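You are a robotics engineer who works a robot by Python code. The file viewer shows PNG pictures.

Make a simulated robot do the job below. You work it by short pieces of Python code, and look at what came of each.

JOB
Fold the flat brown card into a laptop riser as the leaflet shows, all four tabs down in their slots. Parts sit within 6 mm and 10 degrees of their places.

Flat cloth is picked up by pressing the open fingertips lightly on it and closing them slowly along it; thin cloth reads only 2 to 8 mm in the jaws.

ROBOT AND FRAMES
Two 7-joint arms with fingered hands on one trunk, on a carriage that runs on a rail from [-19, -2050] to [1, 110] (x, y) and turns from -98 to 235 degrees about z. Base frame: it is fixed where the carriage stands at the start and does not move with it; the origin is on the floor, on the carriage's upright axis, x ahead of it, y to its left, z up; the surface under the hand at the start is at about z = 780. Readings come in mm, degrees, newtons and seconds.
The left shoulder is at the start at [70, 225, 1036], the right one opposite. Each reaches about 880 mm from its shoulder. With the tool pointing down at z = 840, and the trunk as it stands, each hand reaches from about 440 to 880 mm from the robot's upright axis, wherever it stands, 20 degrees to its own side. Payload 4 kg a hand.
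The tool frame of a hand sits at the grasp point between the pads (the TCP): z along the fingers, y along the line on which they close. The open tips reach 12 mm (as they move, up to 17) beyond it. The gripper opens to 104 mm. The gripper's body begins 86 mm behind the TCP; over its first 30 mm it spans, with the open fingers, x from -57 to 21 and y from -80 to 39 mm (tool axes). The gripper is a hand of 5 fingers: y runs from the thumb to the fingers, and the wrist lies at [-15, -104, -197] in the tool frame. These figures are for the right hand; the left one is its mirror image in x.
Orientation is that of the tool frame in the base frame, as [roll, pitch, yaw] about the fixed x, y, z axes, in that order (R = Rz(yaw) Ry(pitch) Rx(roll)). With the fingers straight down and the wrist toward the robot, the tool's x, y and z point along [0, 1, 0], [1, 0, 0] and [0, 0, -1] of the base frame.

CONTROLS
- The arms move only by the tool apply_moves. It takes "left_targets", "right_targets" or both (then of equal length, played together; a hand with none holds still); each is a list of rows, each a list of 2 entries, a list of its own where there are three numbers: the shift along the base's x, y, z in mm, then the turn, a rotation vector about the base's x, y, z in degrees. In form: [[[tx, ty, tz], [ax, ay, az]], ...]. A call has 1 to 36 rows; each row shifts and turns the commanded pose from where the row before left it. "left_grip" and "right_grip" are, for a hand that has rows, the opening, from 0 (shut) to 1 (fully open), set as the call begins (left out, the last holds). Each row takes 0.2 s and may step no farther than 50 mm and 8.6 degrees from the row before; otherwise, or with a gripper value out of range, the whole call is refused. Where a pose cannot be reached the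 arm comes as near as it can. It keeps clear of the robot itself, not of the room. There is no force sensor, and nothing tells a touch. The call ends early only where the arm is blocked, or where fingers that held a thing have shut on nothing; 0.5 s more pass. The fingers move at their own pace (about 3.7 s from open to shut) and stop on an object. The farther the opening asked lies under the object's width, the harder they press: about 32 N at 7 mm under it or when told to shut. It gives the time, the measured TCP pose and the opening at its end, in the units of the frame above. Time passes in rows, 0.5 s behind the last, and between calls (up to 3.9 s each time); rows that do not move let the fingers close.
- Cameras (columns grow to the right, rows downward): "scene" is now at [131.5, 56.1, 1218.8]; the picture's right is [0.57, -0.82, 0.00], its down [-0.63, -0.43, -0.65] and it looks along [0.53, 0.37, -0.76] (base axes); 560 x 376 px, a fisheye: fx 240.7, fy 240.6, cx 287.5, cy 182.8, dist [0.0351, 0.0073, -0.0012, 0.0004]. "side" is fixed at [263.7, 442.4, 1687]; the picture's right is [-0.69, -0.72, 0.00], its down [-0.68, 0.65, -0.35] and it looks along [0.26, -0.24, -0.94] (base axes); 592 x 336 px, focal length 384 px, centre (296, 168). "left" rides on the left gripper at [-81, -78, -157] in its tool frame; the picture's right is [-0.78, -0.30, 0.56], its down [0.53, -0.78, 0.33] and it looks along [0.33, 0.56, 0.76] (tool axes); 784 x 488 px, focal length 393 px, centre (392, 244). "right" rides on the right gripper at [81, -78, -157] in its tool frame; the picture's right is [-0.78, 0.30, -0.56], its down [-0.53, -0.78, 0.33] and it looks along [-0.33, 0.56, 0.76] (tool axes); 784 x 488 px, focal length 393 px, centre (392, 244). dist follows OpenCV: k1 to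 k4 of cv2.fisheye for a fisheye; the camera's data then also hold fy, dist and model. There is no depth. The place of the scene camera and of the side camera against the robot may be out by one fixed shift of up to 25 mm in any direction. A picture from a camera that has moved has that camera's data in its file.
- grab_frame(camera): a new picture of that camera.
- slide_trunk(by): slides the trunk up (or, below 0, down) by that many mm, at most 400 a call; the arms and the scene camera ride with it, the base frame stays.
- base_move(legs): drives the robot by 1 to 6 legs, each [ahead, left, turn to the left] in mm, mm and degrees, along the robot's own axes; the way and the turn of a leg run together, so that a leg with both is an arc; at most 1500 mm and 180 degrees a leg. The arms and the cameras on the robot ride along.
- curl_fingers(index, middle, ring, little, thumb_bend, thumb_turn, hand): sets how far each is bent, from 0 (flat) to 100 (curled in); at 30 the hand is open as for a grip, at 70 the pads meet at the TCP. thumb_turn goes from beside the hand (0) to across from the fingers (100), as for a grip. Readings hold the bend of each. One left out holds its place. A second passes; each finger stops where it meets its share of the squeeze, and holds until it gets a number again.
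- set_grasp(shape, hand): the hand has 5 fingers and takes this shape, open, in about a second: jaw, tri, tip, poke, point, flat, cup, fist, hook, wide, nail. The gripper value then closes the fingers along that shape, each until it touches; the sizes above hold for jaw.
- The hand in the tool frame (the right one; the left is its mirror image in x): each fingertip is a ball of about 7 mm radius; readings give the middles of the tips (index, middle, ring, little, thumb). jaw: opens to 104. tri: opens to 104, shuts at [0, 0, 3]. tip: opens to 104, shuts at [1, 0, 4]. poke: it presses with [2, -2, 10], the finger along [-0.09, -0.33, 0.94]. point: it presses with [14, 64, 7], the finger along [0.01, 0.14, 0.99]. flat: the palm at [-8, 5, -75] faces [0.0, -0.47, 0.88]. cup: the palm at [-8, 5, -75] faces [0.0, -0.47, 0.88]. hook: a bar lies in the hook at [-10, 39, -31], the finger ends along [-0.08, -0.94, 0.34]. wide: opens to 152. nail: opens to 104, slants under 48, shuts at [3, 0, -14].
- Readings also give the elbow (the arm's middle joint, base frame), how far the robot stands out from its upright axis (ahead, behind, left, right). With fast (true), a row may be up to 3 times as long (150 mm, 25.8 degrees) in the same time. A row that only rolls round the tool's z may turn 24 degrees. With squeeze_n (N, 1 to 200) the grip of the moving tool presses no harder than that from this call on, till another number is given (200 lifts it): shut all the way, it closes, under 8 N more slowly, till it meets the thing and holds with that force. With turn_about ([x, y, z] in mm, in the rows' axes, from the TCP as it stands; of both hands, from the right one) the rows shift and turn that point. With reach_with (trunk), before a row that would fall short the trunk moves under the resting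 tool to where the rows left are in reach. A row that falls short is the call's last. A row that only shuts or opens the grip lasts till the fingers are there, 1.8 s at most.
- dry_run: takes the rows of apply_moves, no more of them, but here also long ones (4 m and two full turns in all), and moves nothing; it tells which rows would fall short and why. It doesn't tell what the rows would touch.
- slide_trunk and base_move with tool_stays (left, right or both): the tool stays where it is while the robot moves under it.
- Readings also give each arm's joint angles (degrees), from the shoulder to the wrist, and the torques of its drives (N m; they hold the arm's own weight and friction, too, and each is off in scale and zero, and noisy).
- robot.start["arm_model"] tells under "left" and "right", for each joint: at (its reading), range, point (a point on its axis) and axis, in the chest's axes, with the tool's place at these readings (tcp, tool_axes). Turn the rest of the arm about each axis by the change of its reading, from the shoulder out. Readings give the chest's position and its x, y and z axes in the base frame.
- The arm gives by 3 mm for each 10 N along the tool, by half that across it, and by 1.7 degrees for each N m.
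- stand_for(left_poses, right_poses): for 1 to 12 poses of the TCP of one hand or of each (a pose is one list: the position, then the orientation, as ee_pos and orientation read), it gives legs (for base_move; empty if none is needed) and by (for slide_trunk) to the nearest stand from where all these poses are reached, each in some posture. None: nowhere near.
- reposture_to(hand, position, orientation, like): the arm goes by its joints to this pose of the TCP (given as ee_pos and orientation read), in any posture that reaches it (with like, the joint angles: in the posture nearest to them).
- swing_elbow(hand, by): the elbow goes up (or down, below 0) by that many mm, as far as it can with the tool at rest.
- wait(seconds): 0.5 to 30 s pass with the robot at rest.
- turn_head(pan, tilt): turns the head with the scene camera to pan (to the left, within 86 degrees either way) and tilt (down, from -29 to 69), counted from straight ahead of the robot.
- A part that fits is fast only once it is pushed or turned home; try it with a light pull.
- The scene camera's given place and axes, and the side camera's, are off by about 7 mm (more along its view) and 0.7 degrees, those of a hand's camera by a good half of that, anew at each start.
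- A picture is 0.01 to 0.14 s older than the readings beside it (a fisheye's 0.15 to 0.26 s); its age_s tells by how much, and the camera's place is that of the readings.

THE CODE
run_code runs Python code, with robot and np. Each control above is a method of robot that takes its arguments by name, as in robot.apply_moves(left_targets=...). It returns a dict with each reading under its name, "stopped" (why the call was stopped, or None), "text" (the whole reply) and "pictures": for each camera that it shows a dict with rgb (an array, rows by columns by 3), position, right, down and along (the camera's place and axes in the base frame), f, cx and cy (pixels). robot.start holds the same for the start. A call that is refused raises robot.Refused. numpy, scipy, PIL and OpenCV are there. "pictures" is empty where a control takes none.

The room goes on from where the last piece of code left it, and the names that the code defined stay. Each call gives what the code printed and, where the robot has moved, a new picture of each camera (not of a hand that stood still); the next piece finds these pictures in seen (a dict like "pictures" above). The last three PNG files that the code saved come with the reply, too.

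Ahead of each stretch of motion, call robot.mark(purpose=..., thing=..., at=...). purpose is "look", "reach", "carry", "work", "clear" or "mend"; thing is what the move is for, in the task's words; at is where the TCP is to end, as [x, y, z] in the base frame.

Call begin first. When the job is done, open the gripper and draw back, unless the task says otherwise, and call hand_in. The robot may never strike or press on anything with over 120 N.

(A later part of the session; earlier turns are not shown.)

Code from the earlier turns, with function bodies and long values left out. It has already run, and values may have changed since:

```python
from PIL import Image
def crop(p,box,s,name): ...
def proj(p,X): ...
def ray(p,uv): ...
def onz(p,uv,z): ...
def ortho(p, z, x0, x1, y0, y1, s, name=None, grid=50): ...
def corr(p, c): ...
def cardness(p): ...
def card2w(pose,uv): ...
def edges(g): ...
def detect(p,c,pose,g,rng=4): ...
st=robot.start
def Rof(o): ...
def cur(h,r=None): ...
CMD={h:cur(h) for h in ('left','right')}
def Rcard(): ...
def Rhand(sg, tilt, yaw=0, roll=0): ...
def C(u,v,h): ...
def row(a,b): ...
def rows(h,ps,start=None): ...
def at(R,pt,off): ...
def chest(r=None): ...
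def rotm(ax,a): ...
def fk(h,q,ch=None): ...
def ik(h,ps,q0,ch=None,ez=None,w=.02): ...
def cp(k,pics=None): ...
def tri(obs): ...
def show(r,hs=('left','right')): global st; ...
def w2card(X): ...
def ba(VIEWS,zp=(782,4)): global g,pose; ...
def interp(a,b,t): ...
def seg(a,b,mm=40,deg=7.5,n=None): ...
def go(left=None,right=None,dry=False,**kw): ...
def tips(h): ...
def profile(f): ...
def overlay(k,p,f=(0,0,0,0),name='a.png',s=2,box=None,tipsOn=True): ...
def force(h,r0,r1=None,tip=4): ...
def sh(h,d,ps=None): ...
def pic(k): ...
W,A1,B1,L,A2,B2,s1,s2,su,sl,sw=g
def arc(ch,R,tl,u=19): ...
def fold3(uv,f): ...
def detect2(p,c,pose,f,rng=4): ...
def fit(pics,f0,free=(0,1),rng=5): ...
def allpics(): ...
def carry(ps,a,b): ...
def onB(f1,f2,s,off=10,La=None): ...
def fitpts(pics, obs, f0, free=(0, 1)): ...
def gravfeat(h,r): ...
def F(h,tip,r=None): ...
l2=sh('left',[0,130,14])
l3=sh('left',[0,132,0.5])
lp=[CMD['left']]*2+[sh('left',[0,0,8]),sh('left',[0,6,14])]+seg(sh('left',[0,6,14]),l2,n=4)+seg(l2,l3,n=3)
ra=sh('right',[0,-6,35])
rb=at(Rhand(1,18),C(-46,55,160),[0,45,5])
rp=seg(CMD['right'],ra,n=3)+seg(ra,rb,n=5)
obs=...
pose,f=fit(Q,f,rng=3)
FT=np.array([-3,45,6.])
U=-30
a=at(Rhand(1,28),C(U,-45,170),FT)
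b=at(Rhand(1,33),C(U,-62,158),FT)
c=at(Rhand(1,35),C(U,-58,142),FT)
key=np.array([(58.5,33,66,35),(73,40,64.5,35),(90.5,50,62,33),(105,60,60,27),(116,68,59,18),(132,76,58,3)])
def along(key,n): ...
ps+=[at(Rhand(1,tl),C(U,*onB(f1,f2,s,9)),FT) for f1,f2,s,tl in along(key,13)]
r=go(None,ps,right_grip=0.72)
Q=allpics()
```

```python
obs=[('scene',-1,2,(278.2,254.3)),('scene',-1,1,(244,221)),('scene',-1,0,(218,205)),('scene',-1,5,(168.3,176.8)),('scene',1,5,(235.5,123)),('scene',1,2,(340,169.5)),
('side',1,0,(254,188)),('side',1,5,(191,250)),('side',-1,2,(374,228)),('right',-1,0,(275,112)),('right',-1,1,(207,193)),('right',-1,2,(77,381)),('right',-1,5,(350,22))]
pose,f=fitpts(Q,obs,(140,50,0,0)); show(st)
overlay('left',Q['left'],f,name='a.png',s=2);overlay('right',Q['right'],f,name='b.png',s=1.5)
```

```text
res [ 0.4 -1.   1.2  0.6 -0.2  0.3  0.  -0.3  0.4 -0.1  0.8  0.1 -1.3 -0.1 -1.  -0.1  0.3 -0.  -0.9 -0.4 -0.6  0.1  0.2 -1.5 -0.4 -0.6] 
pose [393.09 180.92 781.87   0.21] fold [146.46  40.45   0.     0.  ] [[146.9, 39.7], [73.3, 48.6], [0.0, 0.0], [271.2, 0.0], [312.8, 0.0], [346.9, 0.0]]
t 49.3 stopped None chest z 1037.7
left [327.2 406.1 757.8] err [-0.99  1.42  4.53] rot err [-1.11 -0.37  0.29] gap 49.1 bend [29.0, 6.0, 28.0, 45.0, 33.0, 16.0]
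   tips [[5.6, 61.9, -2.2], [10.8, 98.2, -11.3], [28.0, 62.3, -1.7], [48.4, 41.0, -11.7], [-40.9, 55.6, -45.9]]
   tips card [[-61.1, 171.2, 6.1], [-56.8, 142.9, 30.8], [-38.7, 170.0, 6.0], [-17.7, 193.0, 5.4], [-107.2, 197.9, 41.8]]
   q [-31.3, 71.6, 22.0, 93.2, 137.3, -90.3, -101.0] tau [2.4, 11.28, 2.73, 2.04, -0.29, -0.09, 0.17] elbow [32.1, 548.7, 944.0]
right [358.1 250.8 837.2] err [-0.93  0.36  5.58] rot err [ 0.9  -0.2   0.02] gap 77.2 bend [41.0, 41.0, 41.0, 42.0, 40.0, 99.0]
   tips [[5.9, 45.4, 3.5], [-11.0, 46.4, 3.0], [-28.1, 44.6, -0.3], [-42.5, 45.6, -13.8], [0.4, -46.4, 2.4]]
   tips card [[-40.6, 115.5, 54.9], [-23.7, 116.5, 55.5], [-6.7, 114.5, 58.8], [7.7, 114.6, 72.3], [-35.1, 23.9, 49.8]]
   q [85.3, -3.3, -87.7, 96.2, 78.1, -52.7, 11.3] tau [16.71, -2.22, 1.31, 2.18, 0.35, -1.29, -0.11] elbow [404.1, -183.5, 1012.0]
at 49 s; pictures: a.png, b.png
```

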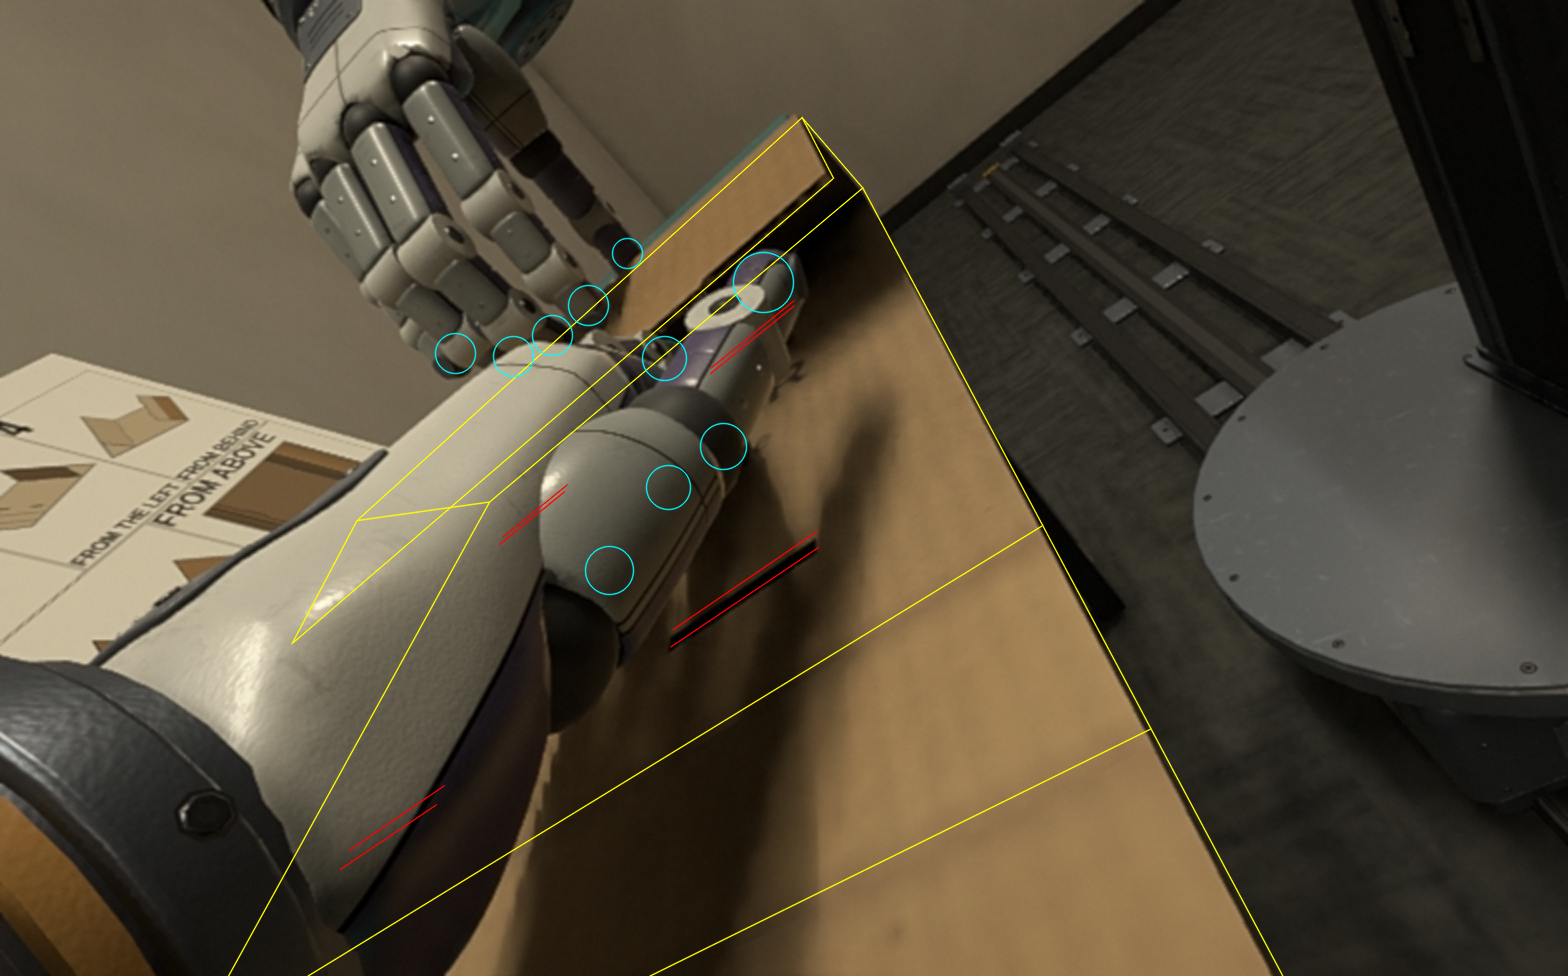

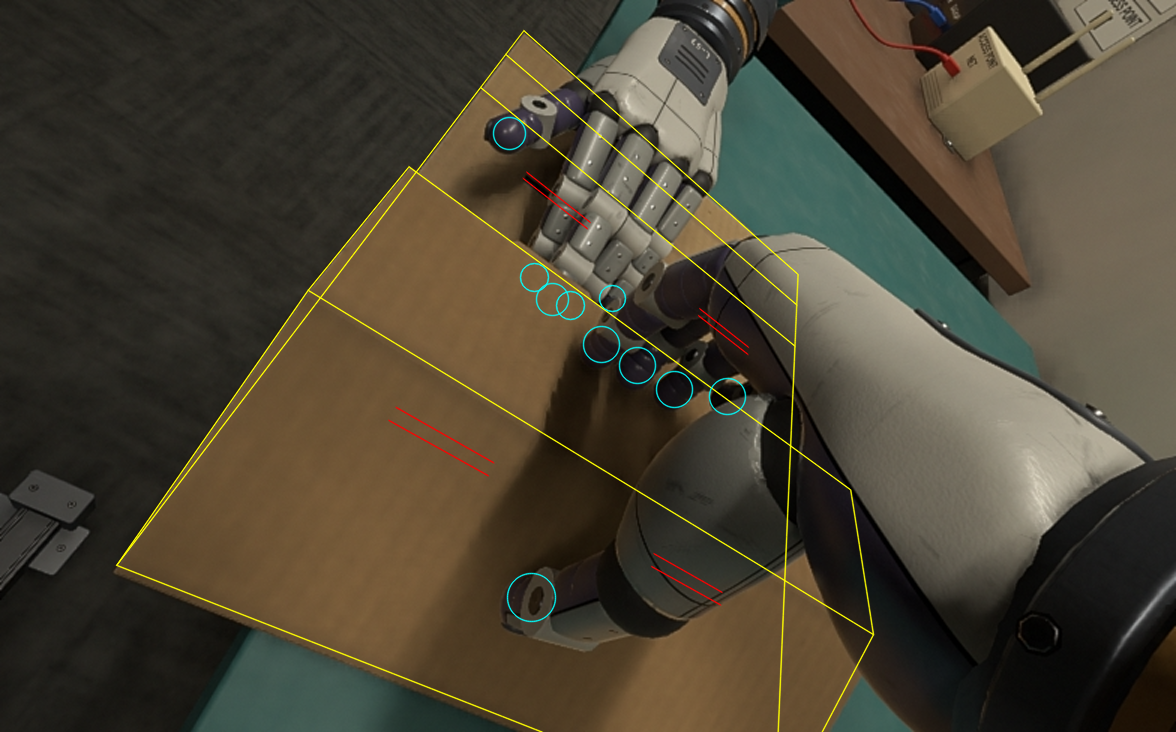

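```python
robot.mark(purpose='work',thing="card's tall flap: finger pads to its edge",at=list(CMD['right'][0]))
r=robot.curl_fingers(middle=29,hand='left'); show(r); print(F('left',0),F('right',1))
Q0={'right':pic('right'),'scene':pic('scene')}
r=robot.curl_fingers(index=21,middle=21,ring=23,thumb_bend=22,hand='right'); show(r); print(F('left',0),F('right',1))
Q=allpics(); Image.fromarray(Q0['right']['rgb']).save('a.png'); overlay('right',Q['right'],f,name='b.png',s=2);overlay('left',Q['left'],f,name='c.png',s=2)
```

```text
t 50.7 stopped None chest z 1037.6
left [326.7 405.7 758.2] err [-1.49  1.02  4.93] rot err [-1.52 -0.56  0.08] gap 49.3 bend [31.0, 18.0, 30.0, 45.0, 33.0, 16.0]
   tips [[5.1, 60.1, -1.3], [11.0, 78.6, 0.1], [27.7, 59.4, -0.7], [48.4, 40.1, -11.9], [-40.9, 55.6, -45.9]]
   tips card [[-62.4, 172.2, 5.3], [-57.0, 155.0, 12.6], [-39.8, 171.9, 4.7], [-18.4, 193.5, 5.9], [-108.0, 198.1, 42.3]]
   q [-31.3, 71.6, 22.1, 93.4, 137.6, -90.4, -100.9] tau [2.62, 11.24, 2.06, 0.41, -1.93, 0.37, 0.13] elbow [32.1, 548.7, 944.0]
right [358.5 248.9 831.7] err [-0.53 -1.54  0.08] rot err [0.1  0.   0.21] gap 76.1 bend [41.0, 43.0, 41.0, 42.0, 40.0, 99.0]
   tips [[5.9, 45.4, 3.5], [-11.4, 42.1, 3.4], [-28.1, 44.6, -0.3], [-42.5, 45.6, -13.8], [0.4, -46.4, 2.4]]
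   tips card [[-40.4, 113.6, 48.8], [-23.1, 110.4, 48.7], [-6.4, 112.7, 52.5], [8.0, 113.0, 66.1], [-34.6, 21.9, 44.9]]
   q [85.1, -3.5, -88.1, 95.9, 78.3, -53.1, 11.1] tau [21.6, -1.64, 5.53, 1.99, 0.09, 0.31, -0.2] elbow [406.0, -182.5, 1007.2]
[-0.05  0.21 13.16] [0.56 0.53 3.21]
t 52.0 stopped None chest z 1037.6
left [327.9 406.  759.1] err [-0.29  1.32  5.83] rot err [-1.21 -0.37  0.29] gap 49.3 bend [30.0, 18.0, 29.0, 46.0, 33.0, 16.0]
   tips [[4.8, 61.1, -1.0], [10.8, 80.7, 0.0], [27.7, 61.6, -1.5], [48.4, 40.1, -11.9], [-40.9, 55.6, -45.9]]
   tips card [[-61.2, 171.3, 6.1], [-55.7, 153.3, 14.2], [-38.3, 170.5, 6.9], [-17.0, 193.8, 6.5], [-106.5, 197.9, 43.2]]
   q [-31.4, 71.6, 22.1, 93.4, 137.5, -90.4, -100.9] tau [2.34, 11.52, 2.69, 0.72, -1.51, 0.33, 0.13] elbow [32.1, 548.7, 944.0]
right [358.5 249.3 831.9] err [-0.53 -1.14  0.28] rot err [0.1  0.   0.21] gap 115.1 bend [27.0, 21.0, 23.0, 42.0, 19.0, 99.0]
   tips [[6.9, 64.0, -0.2], [-10.4, 75.4, 1.6], [-27.6, 69.9, -3.2], [-42.5, 45.6, -13.8], [-3.3, -65.7, -0.1]]
   tips card [[-41.5, 132.4, 53.7], [-24.2, 143.9, 52.5], [-7.0, 138.2, 57.0], [8.0, 113.4, 66.3], [-30.8, 2.9, 46.6]]
   q [85.1, -3.5, -88.1, 95.9, 78.4, -53.1, 11.1] tau [21.89, -2.82, 6.35, 1.63, 0.02, 0.47, -0.11] elbow [406.0, -182.5, 1007.2]
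[-0.12  0.5  11.49] [ 0.39 -0.52  2.34]
at 52 s; pictures: scene, right, side, a.png, b.png, c.png
```

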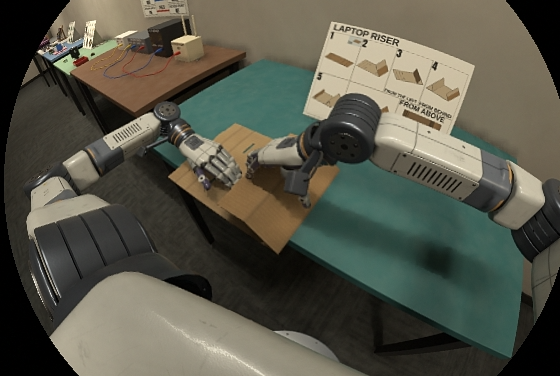

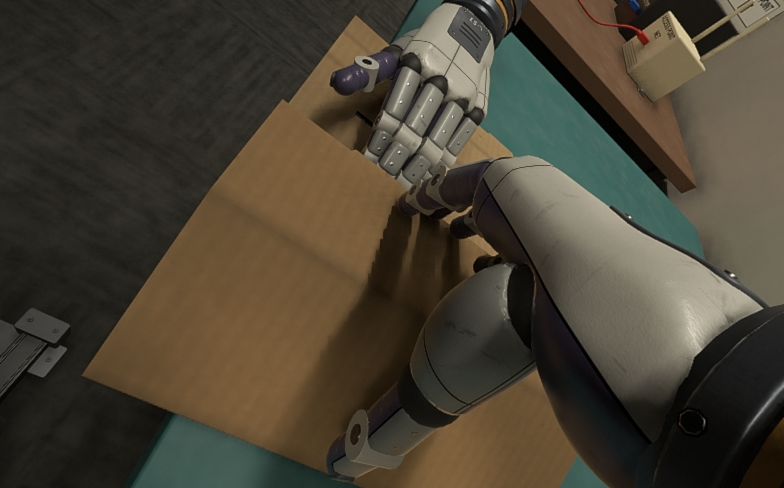

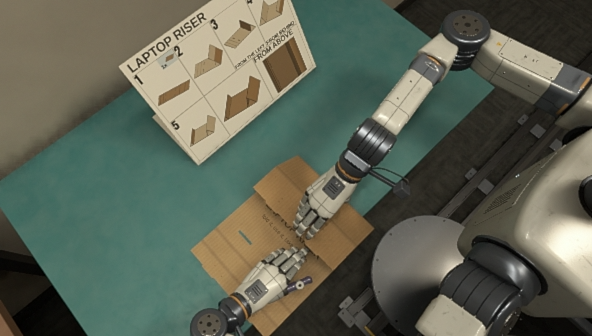

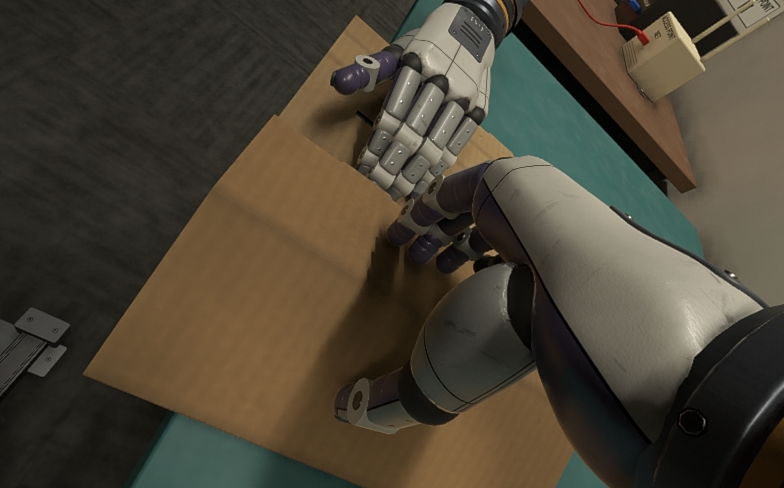

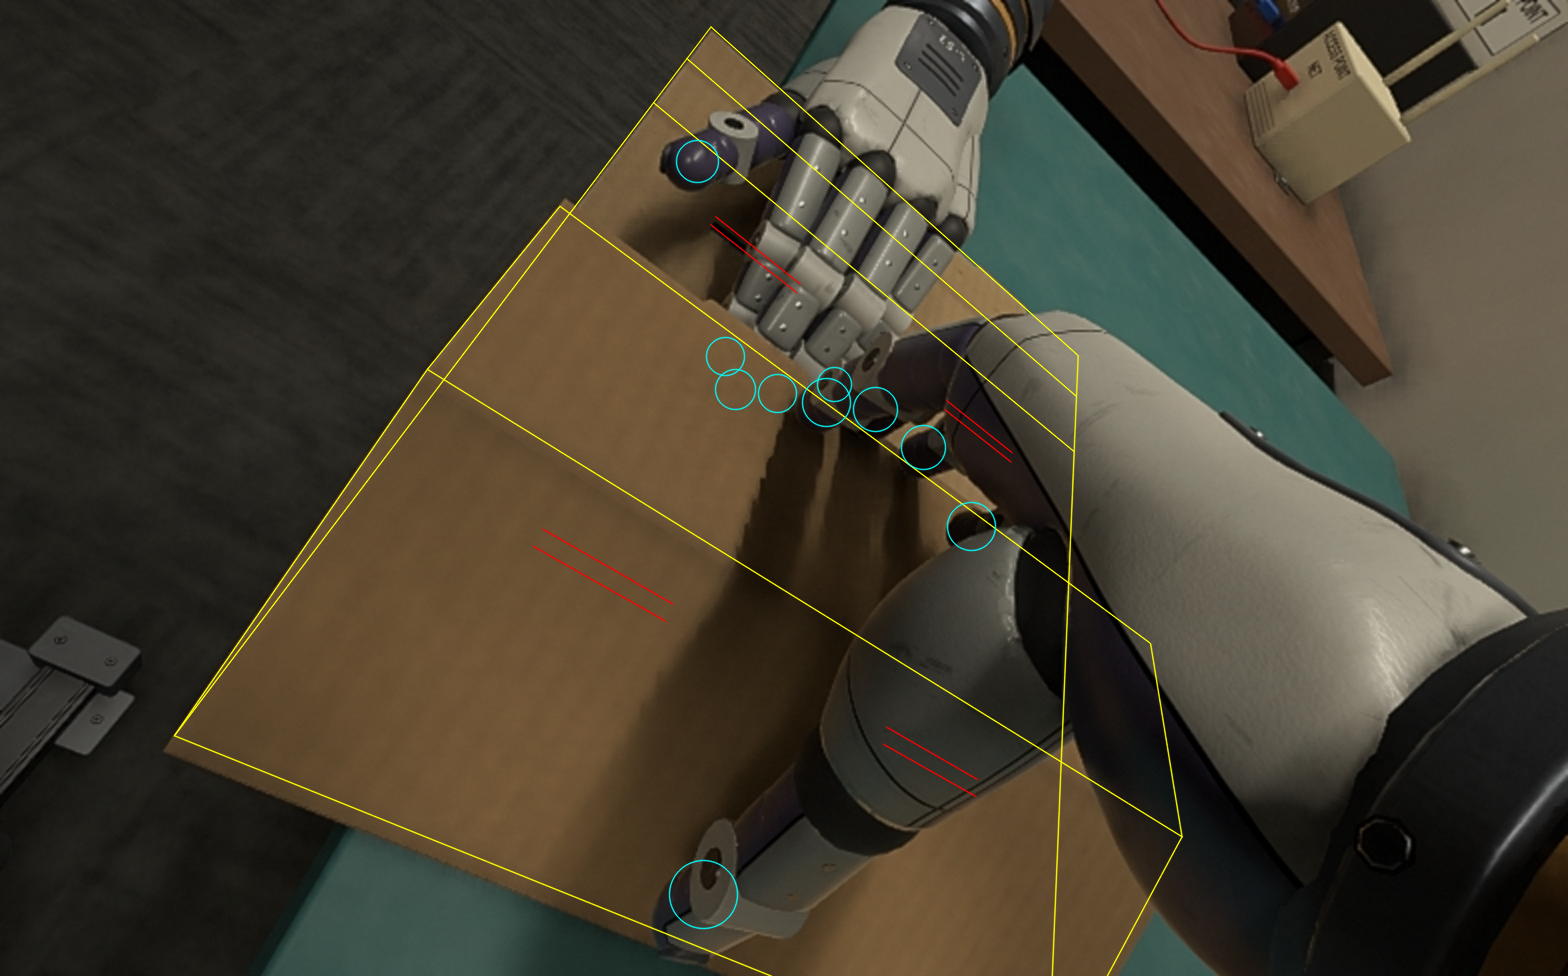

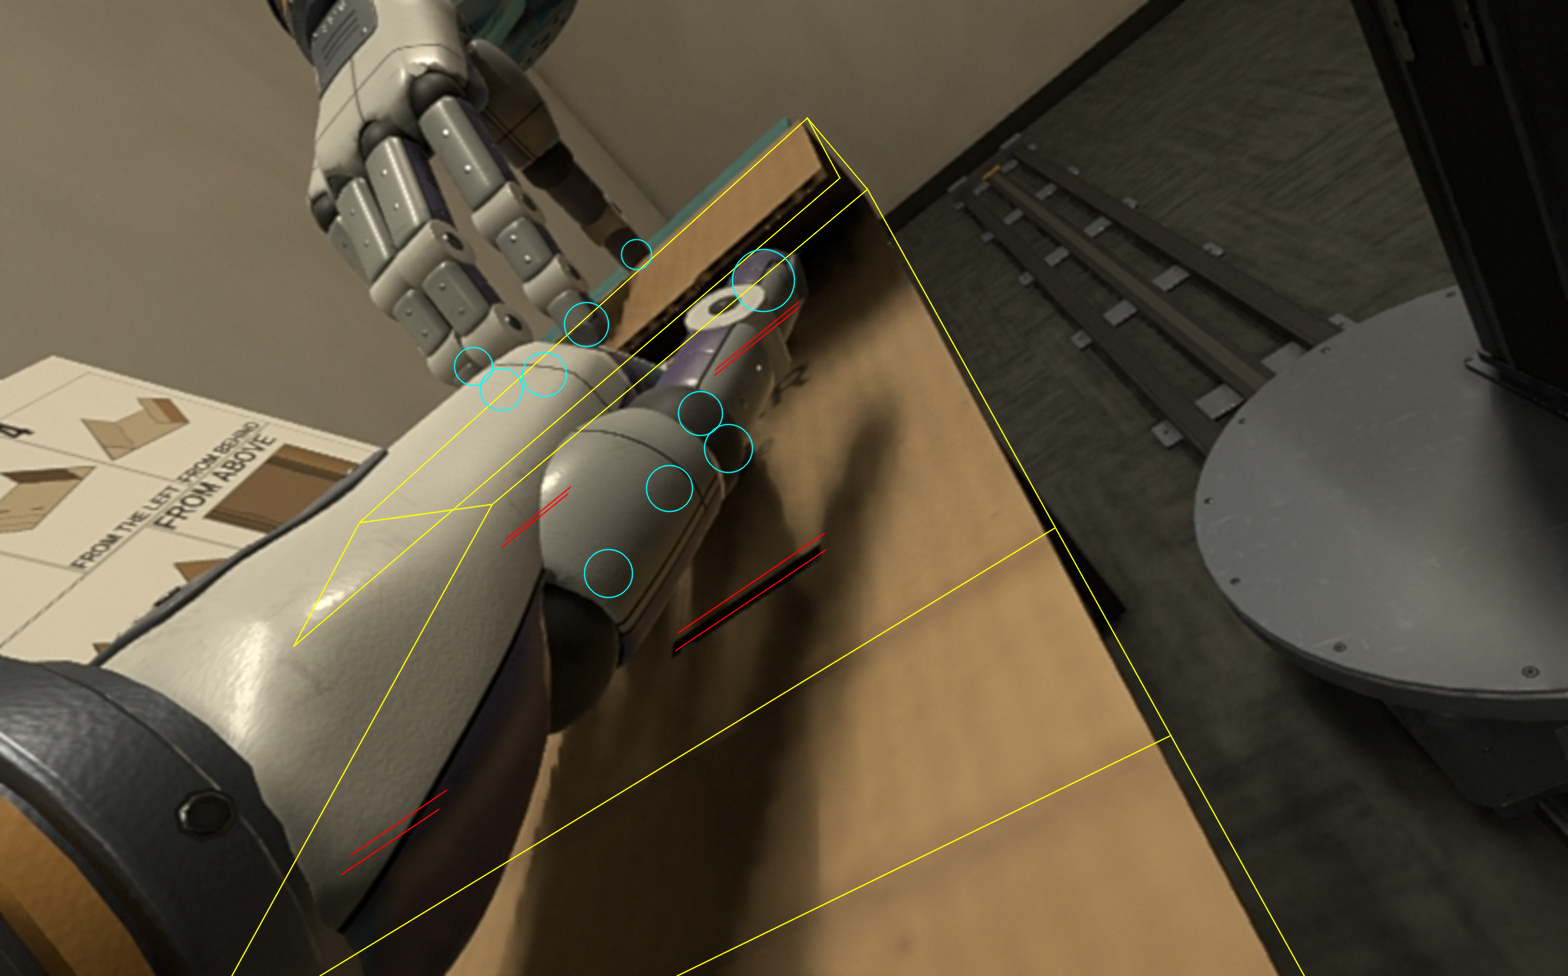

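```python
obs=[('scene',-1,2,(278.2,254.3)),('scene',-1,5,(168.3,176.8)),('scene',1,5,(235.5,123)),('scene',1,2,(340,169.5)),
('side',1,0,(253.5,188)),('side',1,5,(191,250)),('side',-1,2,(374,228)),('right',-1,0,(282,99)),('right',-1,1,(211,191)),('right',-1,2,(82,375)),('right',-1,5,(356,15)),('left',-1,0,(414,82)),('left',-1,1,(401,61))]
pose,f=fitpts(Q,obs,(147,38,0,0))
robot.mark(purpose='work',thing="card's tall flap: tabs to their slots",at=list(C(-35,20,40)))
r=robot.curl_fingers(middle=30,hand='left'); show(r,['left'])
FM=np.array([-10.4,75.,0.5])
m0=w2card(CMD['right'][0]+CMD['right'][1].apply(FM)); pf=profile(f); e=(pf[0]-pf[1])/B1; print(m0,'s',(m0[1:]-pf[1])@e,'off',np.cross(e,m0[1:]-pf[1]))
def link(x,h,La,Lb):
    d=np.hypot(x,h); al=np.degrees(np.arctan2(h,x)+np.arccos((d*d+La*La-Lb*Lb)/(2*d*La))); f2=180-np.degrees(np.arccos((La*La+Lb*Lb-d*d)/(2*La*Lb))); return 180-al,f2
key=[(147,46,69,3),(146.5,54,68.5,2),(146,62,67.5,0),(145.5,70,67,-2)]+[(*link(x,1,A1,77),s,tl) for x,s,tl in [(128,66.5,-5),(120,66,-8),(112,66,-11),(104,65.5,-14),(96,65.5,-17),(89,65,-20),(83,65,-22)]]
ps=[at(Rhand(1,tl),C(m0[0],*onB(f1,f2,s,9)),FM) for f1,f2,s,tl in key]
for k_,p_ in zip(key,ps): print(np.array(k_),w2card(p_[0]+p_[1].apply([FM,[-3,-68,0]])).round().tolist())
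r=go(None,ps); print(F('left',0),F('right',1))
Q=allpics(); overlay('left',Q['left'],(*key[-1][:2],0,0),name='a.png',s=2)
```

```text
res [ 1.4 -0.4  0.1  0.4  0.3  0.2  1.2  0.3 -0.7 -0.8 -0.2 -0.1  0.8 -0.8 -0.2 -0.1  0.1 -1.2  0.7 -0.9 -0.7 -0.6  0.4 -0.   1.  -0.6] 
pose [393.34 179.48 781.87   0.4 ] fold [146.99  36.17   0.     0.  ] [[147.8, 43.9], [73.8, 47.9], [0.0, 0.0], [271.2, 0.0], [312.8, 0.0], [346.9, 0.0]]
t 53.4 stopped None chest z 1037.6
left [328.8 404.9 760.1] err [0.61 0.22 6.83] rot err [-1.51 -0.36  0.08] gap 49.2 bend [32.0, 25.0, 30.0, 46.0, 33.0, 16.0]
   tips [[4.5, 58.4, 0.1], [12.8, 68.1, 2.1], [27.8, 60.4, -0.5], [48.6, 38.9, -12.2], [-40.9, 55.6, -45.9]]
   tips card [[-60.4, 173.9, 5.1], [-52.4, 164.1, 7.9], [-37.1, 171.6, 6.8], [-15.5, 195.4, 7.4], [-105.2, 199.1, 44.3]]
   q [-31.3, 71.7, 22.1, 93.4, 137.7, -90.4, -100.8] tau [1.81, 10.96, 2.19, -0.24, -2.11, 0.18, 0.07] elbow [33.0, 549.4, 941.9]
[-23.13 146.08  53.17] s 71.89649917799821 off 9.205845362987993
[147  46  69   3] [[-23.0, 143.0, 41.0], [-31.0, 0.0, 34.0]]
[146.5  54.   68.5   2. ] [[-23.0, 141.0, 33.0], [-31.0, -2.0, 29.0]]
[146.   62.   67.5   0. ] [[-23.0, 137.0, 25.0], [-31.0, -6.0, 26.0]]
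[145.5  70.   67.   -2. ] [[-23.0, 132.0, 18.0], [-31.0, -11.0, 24.0]]
[143.44  78.45  66.5   -5.  ] [[-23.0, 126.0, 15.0], [-31.0, -16.0, 28.0]]
[139.68  86.92  66.    -8.  ] [[-23.0, 119.0, 15.0], [-31.0, -23.0, 36.0]]
[136.25  94.77  66.   -11.  ] [[-23.0, 112.0, 15.0], [-31.0, -28.0, 43.0]]
[133.09 102.16  65.5  -14.  ] [[-23.0, 105.0, 16.0], [-31.0, -34.0, 51.0]]
[130.16 109.19  65.5  -17.  ] [[-23.0, 98.0, 15.0], [-31.0, -39.0, 58.0]]
[127.79 115.11  65.   -20.  ] [[-23.0, 92.0, 16.0], [-31.0, -43.0, 65.0]]
[125.88 120.03  65.   -22.  ] [[-23.0, 86.0, 16.0], [-31.0, -46.0, 70.0]]
t 56.1 stopped None chest z 1038.5
right [358.3 203.  834.8] err [-1.4   6.79  8.74] rot err [ 3.11 -0.56  0.61] gap 126.7 bend [17.0, 18.0, 23.0, 41.0, 17.0, 99.0]
   tips [[8.2, 74.8, -5.0], [-10.8, 78.8, -0.2], [-29.6, 70.0, -2.7], [-42.5, 45.6, -13.8], [-3.3, -65.7, -0.1]]
   tips card [[-43.6, 96.1, 33.3], [-24.6, 98.5, 27.7], [-5.8, 91.2, 33.1], [7.1, 71.8, 51.7], [-31.2, -38.3, 74.3]]
   q [93.2, -9.4, -90.2, 89.4, 90.1, -71.6, 8.1] tau [16.08, 5.06, -2.29, 1.12, 0.38, -4.58, -0.02] elbow [403.3, -150.0, 1053.9]
[ 2.29 -4.44 15.58] [-1.25 14.04 14.45]
at 56 s; pictures: scene, right, side, a.png
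```

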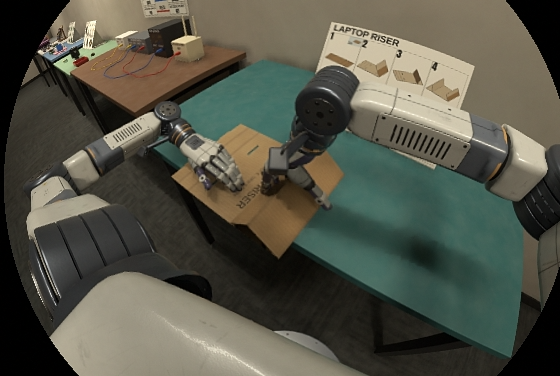

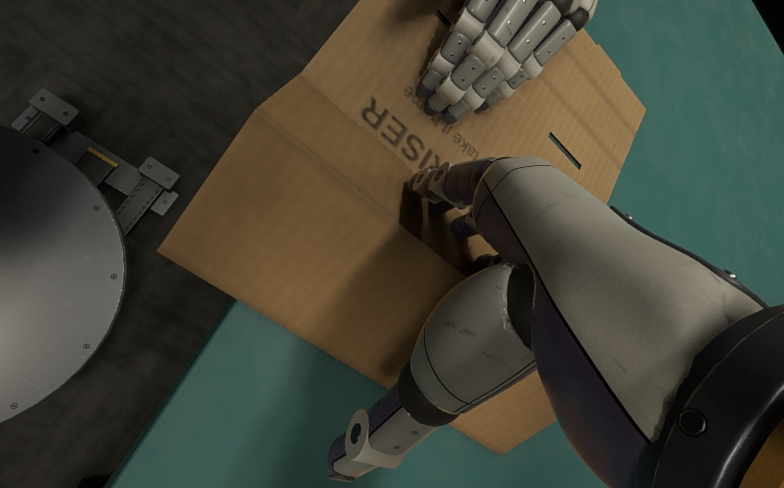

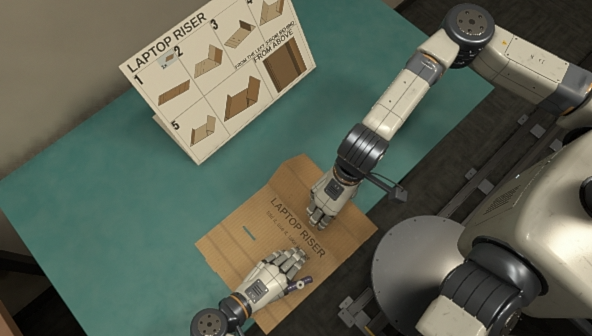

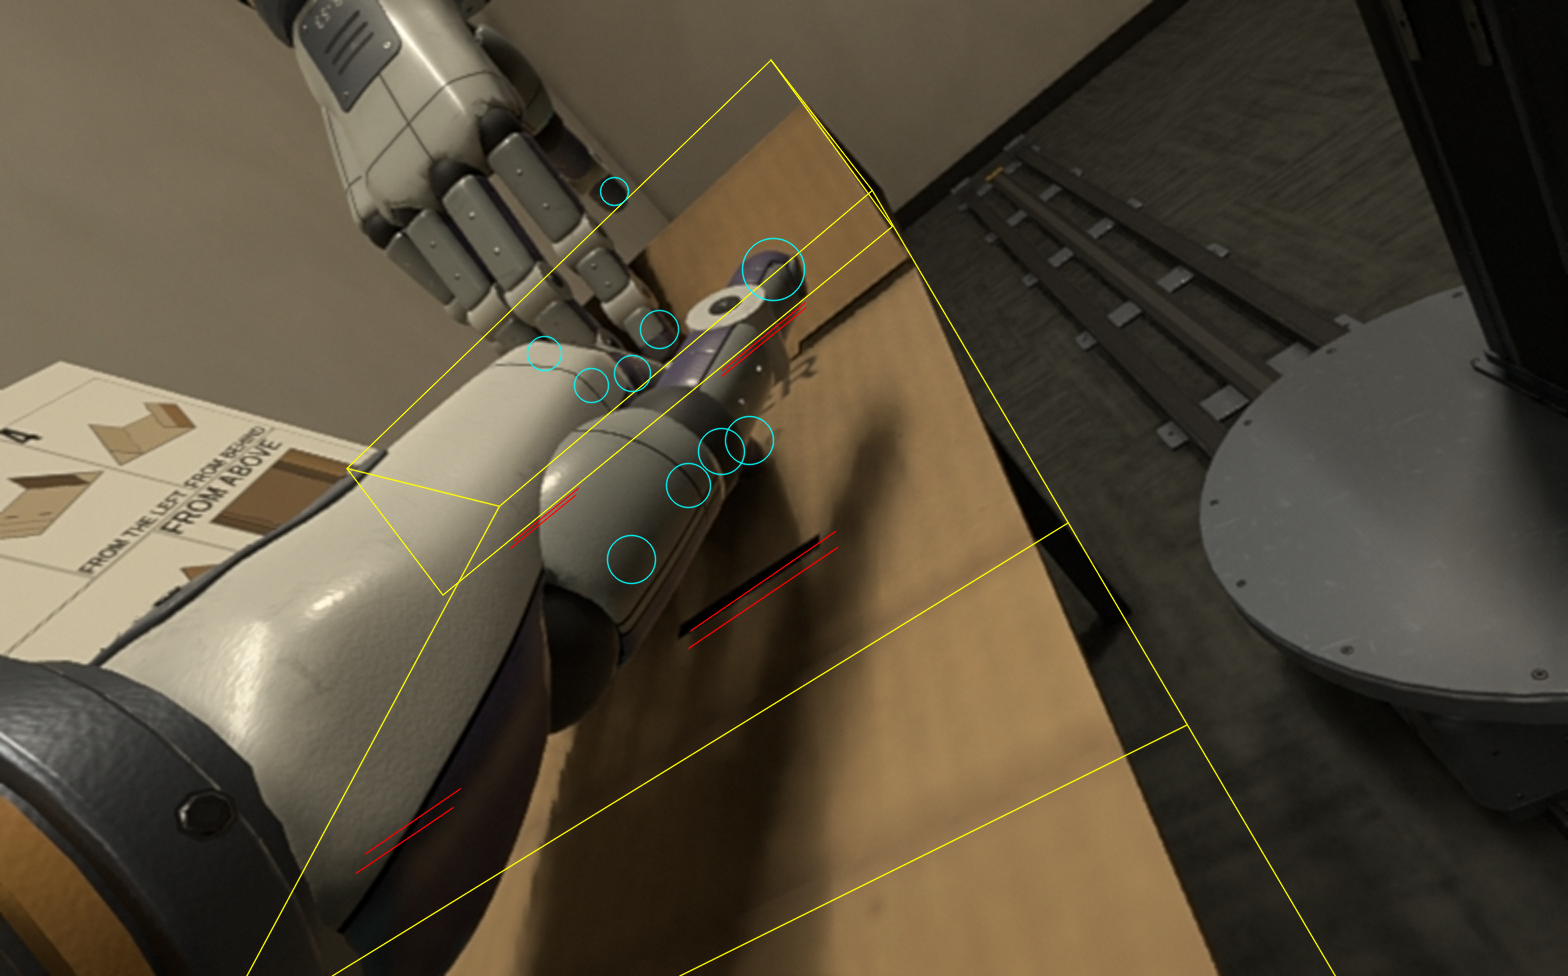

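```python
obs=[('scene',-1,2,(279.5,258.3)),('scene',-1,5,(171.5,176.8)),('scene',1,5,(240,123.7)),('scene',1,2,(344,174)),
('side',1,5,(194.5,243.5)),('side',-1,2,(378,228)),('right',-1,0,(301,73)),('right',-1,1,(255,109)),('right',-1,2,(157,251)),('right',1,2,(503,455)),('right',1,5,(646,109)),('left',-1,0,(455,128)),('left',-1,1,(403,51))]
pose,f=fitpts(Q,obs,(138,90,0,0)); show(st)
overlay('right',Q['right'],f,name='a.png',s=2); overlay('scene',Q['scene'],f,name='b.png',s=4,box=(150,80,450,310))
```

```text
res [ 0.1 -0.2 -0.1 -0.2  1.   0.3  1.4  0.3 -0.4  0.4  0.3  0.2 -0.1 -0.   0.7  0.3  0.5  0.1  0.4 -0.1  0.  -0.4  1.  -0.9  1.4 -0.6] 
pose [386.25 170.   781.87  -1.71] fold [143.21  78.8    0.     0.  ] [[125.6, 3.1], [70.5, 52.7], [0.0, 0.0], [271.2, 0.0], [312.8, 0.0], [346.9, 0.0]]
t 56.1 stopped None chest z 1038.5
left [326.3 404.4 761.4] err [-1.89 -0.28  8.13] rot err [-1.42 -0.66  0.28] gap 48.2 bend [32.0, 27.0, 29.0, 47.0, 33.0, 17.0]
   tips [[1.3, 58.8, 0.1], [12.7, 64.8, 3.2], [27.0, 60.8, 2.6], [42.9, 38.7, -11.6], [-40.9, 55.6, -45.9]]
   tips card [[-65.6, 180.3, 6.5], [-54.1, 173.6, 6.7], [-39.8, 177.5, 5.5], [-24.1, 203.8, 8.2], [-108.4, 204.0, 45.4]]
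   q [-31.3, 71.6, 22.1, 93.5, 137.7, -90.1, -100.9] tau [1.02, 10.36, 1.46, -1.19, -3.01, -0.09, 0.01] elbow [33.0, 549.4, 941.9]
right [358.3 203.  834.8] err [-1.4   6.79  8.74] rot err [ 3.11 -0.56  0.61] gap 126.7 bend [17.0, 18.0, 23.0, 41.0, 17.0, 99.0]
   tips [[8.2, 74.8, -5.0], [-10.8, 78.8, -0.2], [-29.6, 70.0, -2.7], [-42.5, 45.6, -13.8], [-3.3, -65.7, -0.1]]
   tips card [[-40.3, 104.1, 33.3], [-21.4, 107.2, 27.7], [-2.3, 100.6, 33.1], [11.3, 81.7, 51.7], [-22.9, -29.8, 74.3]]
   q [93.2, -9.4, -90.2, 89.4, 90.1, -71.6, 8.1] tau [16.08, 5.06, -2.29, 1.12, 0.38, -4.58, -0.02] elbow [403.3, -150.0, 1053.9]
at 56 s; pictures: a.png, b.png
```

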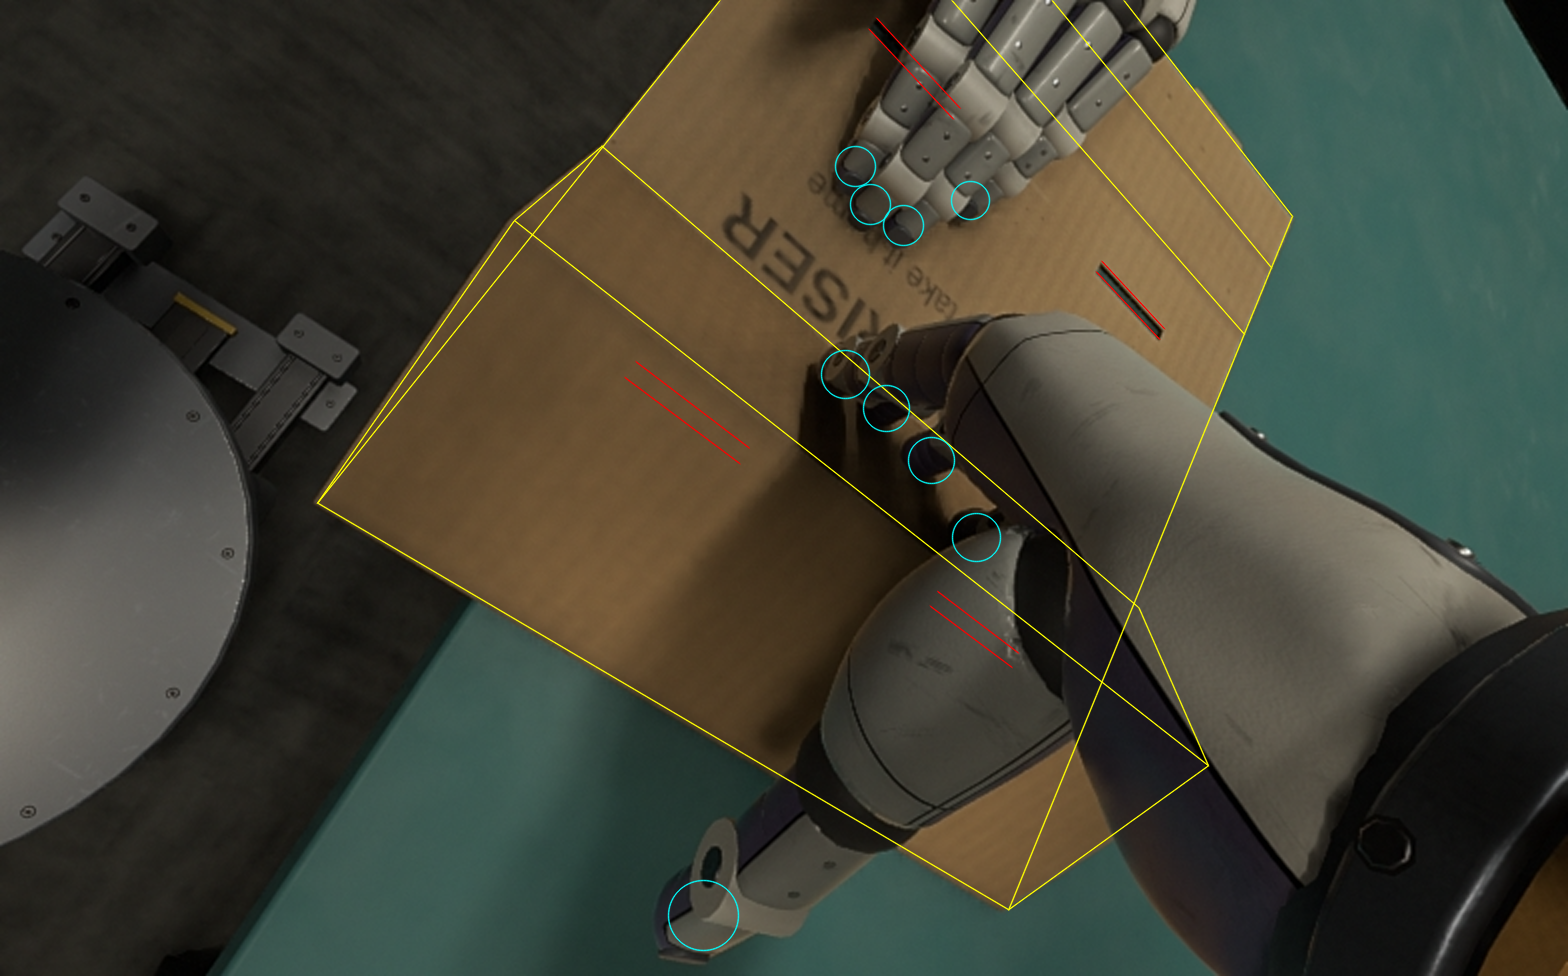

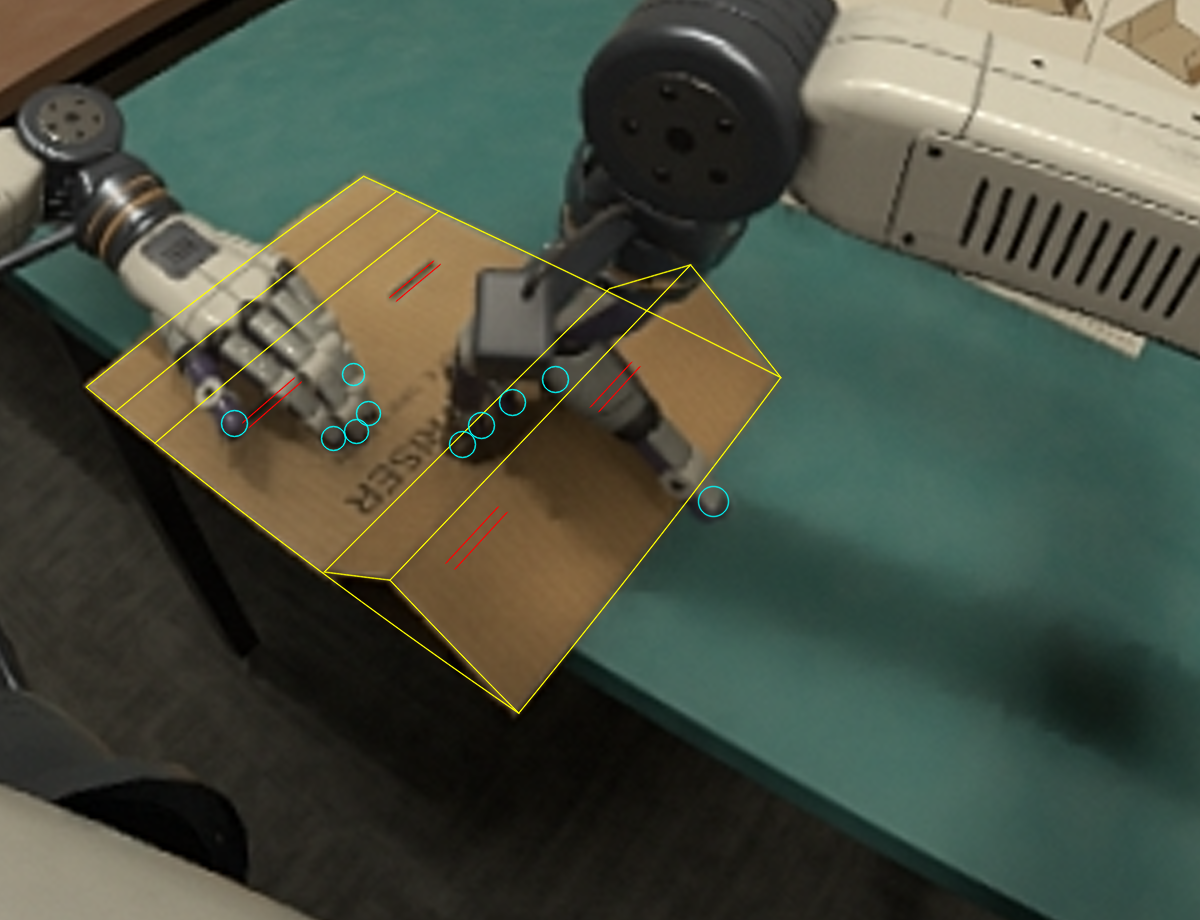

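```python
r=robot.curl_fingers(index=20,middle=21,ring=21,little=8,hand='right'); show(r,['right']); print(F('left',0),F('right',1))
FM=np.array([-10.4,74.,-1.])
def want(x,h,s,tl,ff=6,u=-25):
    f1,f2=link(x,h,A1,77); a=np.radians(180-f1); return at(Rhand(1,tl),C(u,*(onB(f1,f2,s,9)-ff*np.array([np.cos(a),np.sin(a)]))),FM)
print(w2card(CMD['right'][0]+CMD['right'][1].apply(FM)))
ps=[want(122,0,42,-22,9,-22),want(118,3,42,-21,6,-22),want(111,3,42,-21,6,-22),want(104,3,42,-21,6,-22)]
for p_ in ps: print(w2card(p_[0]+p_[1].apply(FM)))
r=go(None,ps); print(F('left',0),F('right',1))
Q=allpics(); overlay('left',Q['left'],(*link(104,3,A1,77),0,0),name='a.png',s=2); overlay('right',Q['right'],(*link(104,3,A1,77),0,0),name='b.png',s=2)
```

```text
t 57.5 stopped None chest z 1038.3
right [357.8 201.4 833.5] err [-1.9   5.19  7.44] rot err [ 2.71 -0.47  0.41] gap 125.7 bend [19.0, 19.0, 21.0, 18.0, 16.0, 100.0]
   tips [[7.8, 74.1, -4.9], [-9.8, 78.5, -0.8], [-29.5, 71.8, -3.0], [-48.4, 65.6, -25.3], [-3.3, -65.7, -0.1]]
   tips card [[-40.1, 101.7, 31.7], [-22.6, 105.3, 26.5], [-2.7, 100.5, 31.0], [15.9, 102.9, 54.2], [-23.6, -31.2, 73.5]]
   q [93.1, -9.3, -90.3, 89.4, 90.3, -71.8, 8.2] tau [18.09, 4.2, -0.81, 0.37, 0.09, -3.86, -0.06] elbow [403.6, -150.2, 1053.3]
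[ 1.25 -3.3  14.63] [-2.42 12.13 11.54]
[-19.47  94.73  17.39]
[-22.    97.12  25.75]
[-22.    96.12  30.63]
[-22.    91.45  31.48]
[-22.    86.77  32.18]
t 59.2 stopped None chest z 1039.3
right [353.2 189.3 840.8] err [-1.18  1.02  1.17] rot err [ 0.69 -0.22  0.11] gap 125.0 bend [20.0, 19.0, 21.0, 9.0, 17.0, 100.0]
   tips [[7.4, 72.7, -4.8], [-11.0, 76.6, -0.9], [-29.2, 72.1, -3.4], [-51.2, 71.2, -30.5], [-3.3, -65.7, -0.1]]
   tips card [[-41.1, 88.1, 38.2], [-22.7, 90.5, 33.2], [-4.5, 87.2, 37.2], [17.4, 95.8, 63.0], [-30.3, -43.3, 81.8]]
   q [94.2, -7.9, -89.7, 92.0, 90.5, -73.3, 12.0] tau [21.54, -0.76, 4.94, 1.01, 0.25, -0.56, -0.14] elbow [402.2, -158.0, 1065.7]
[ 0.15 -2.06 13.65] [0.59 2.56 3.43]
at 60 s; pictures: scene, right, side, a.png, b.png
```

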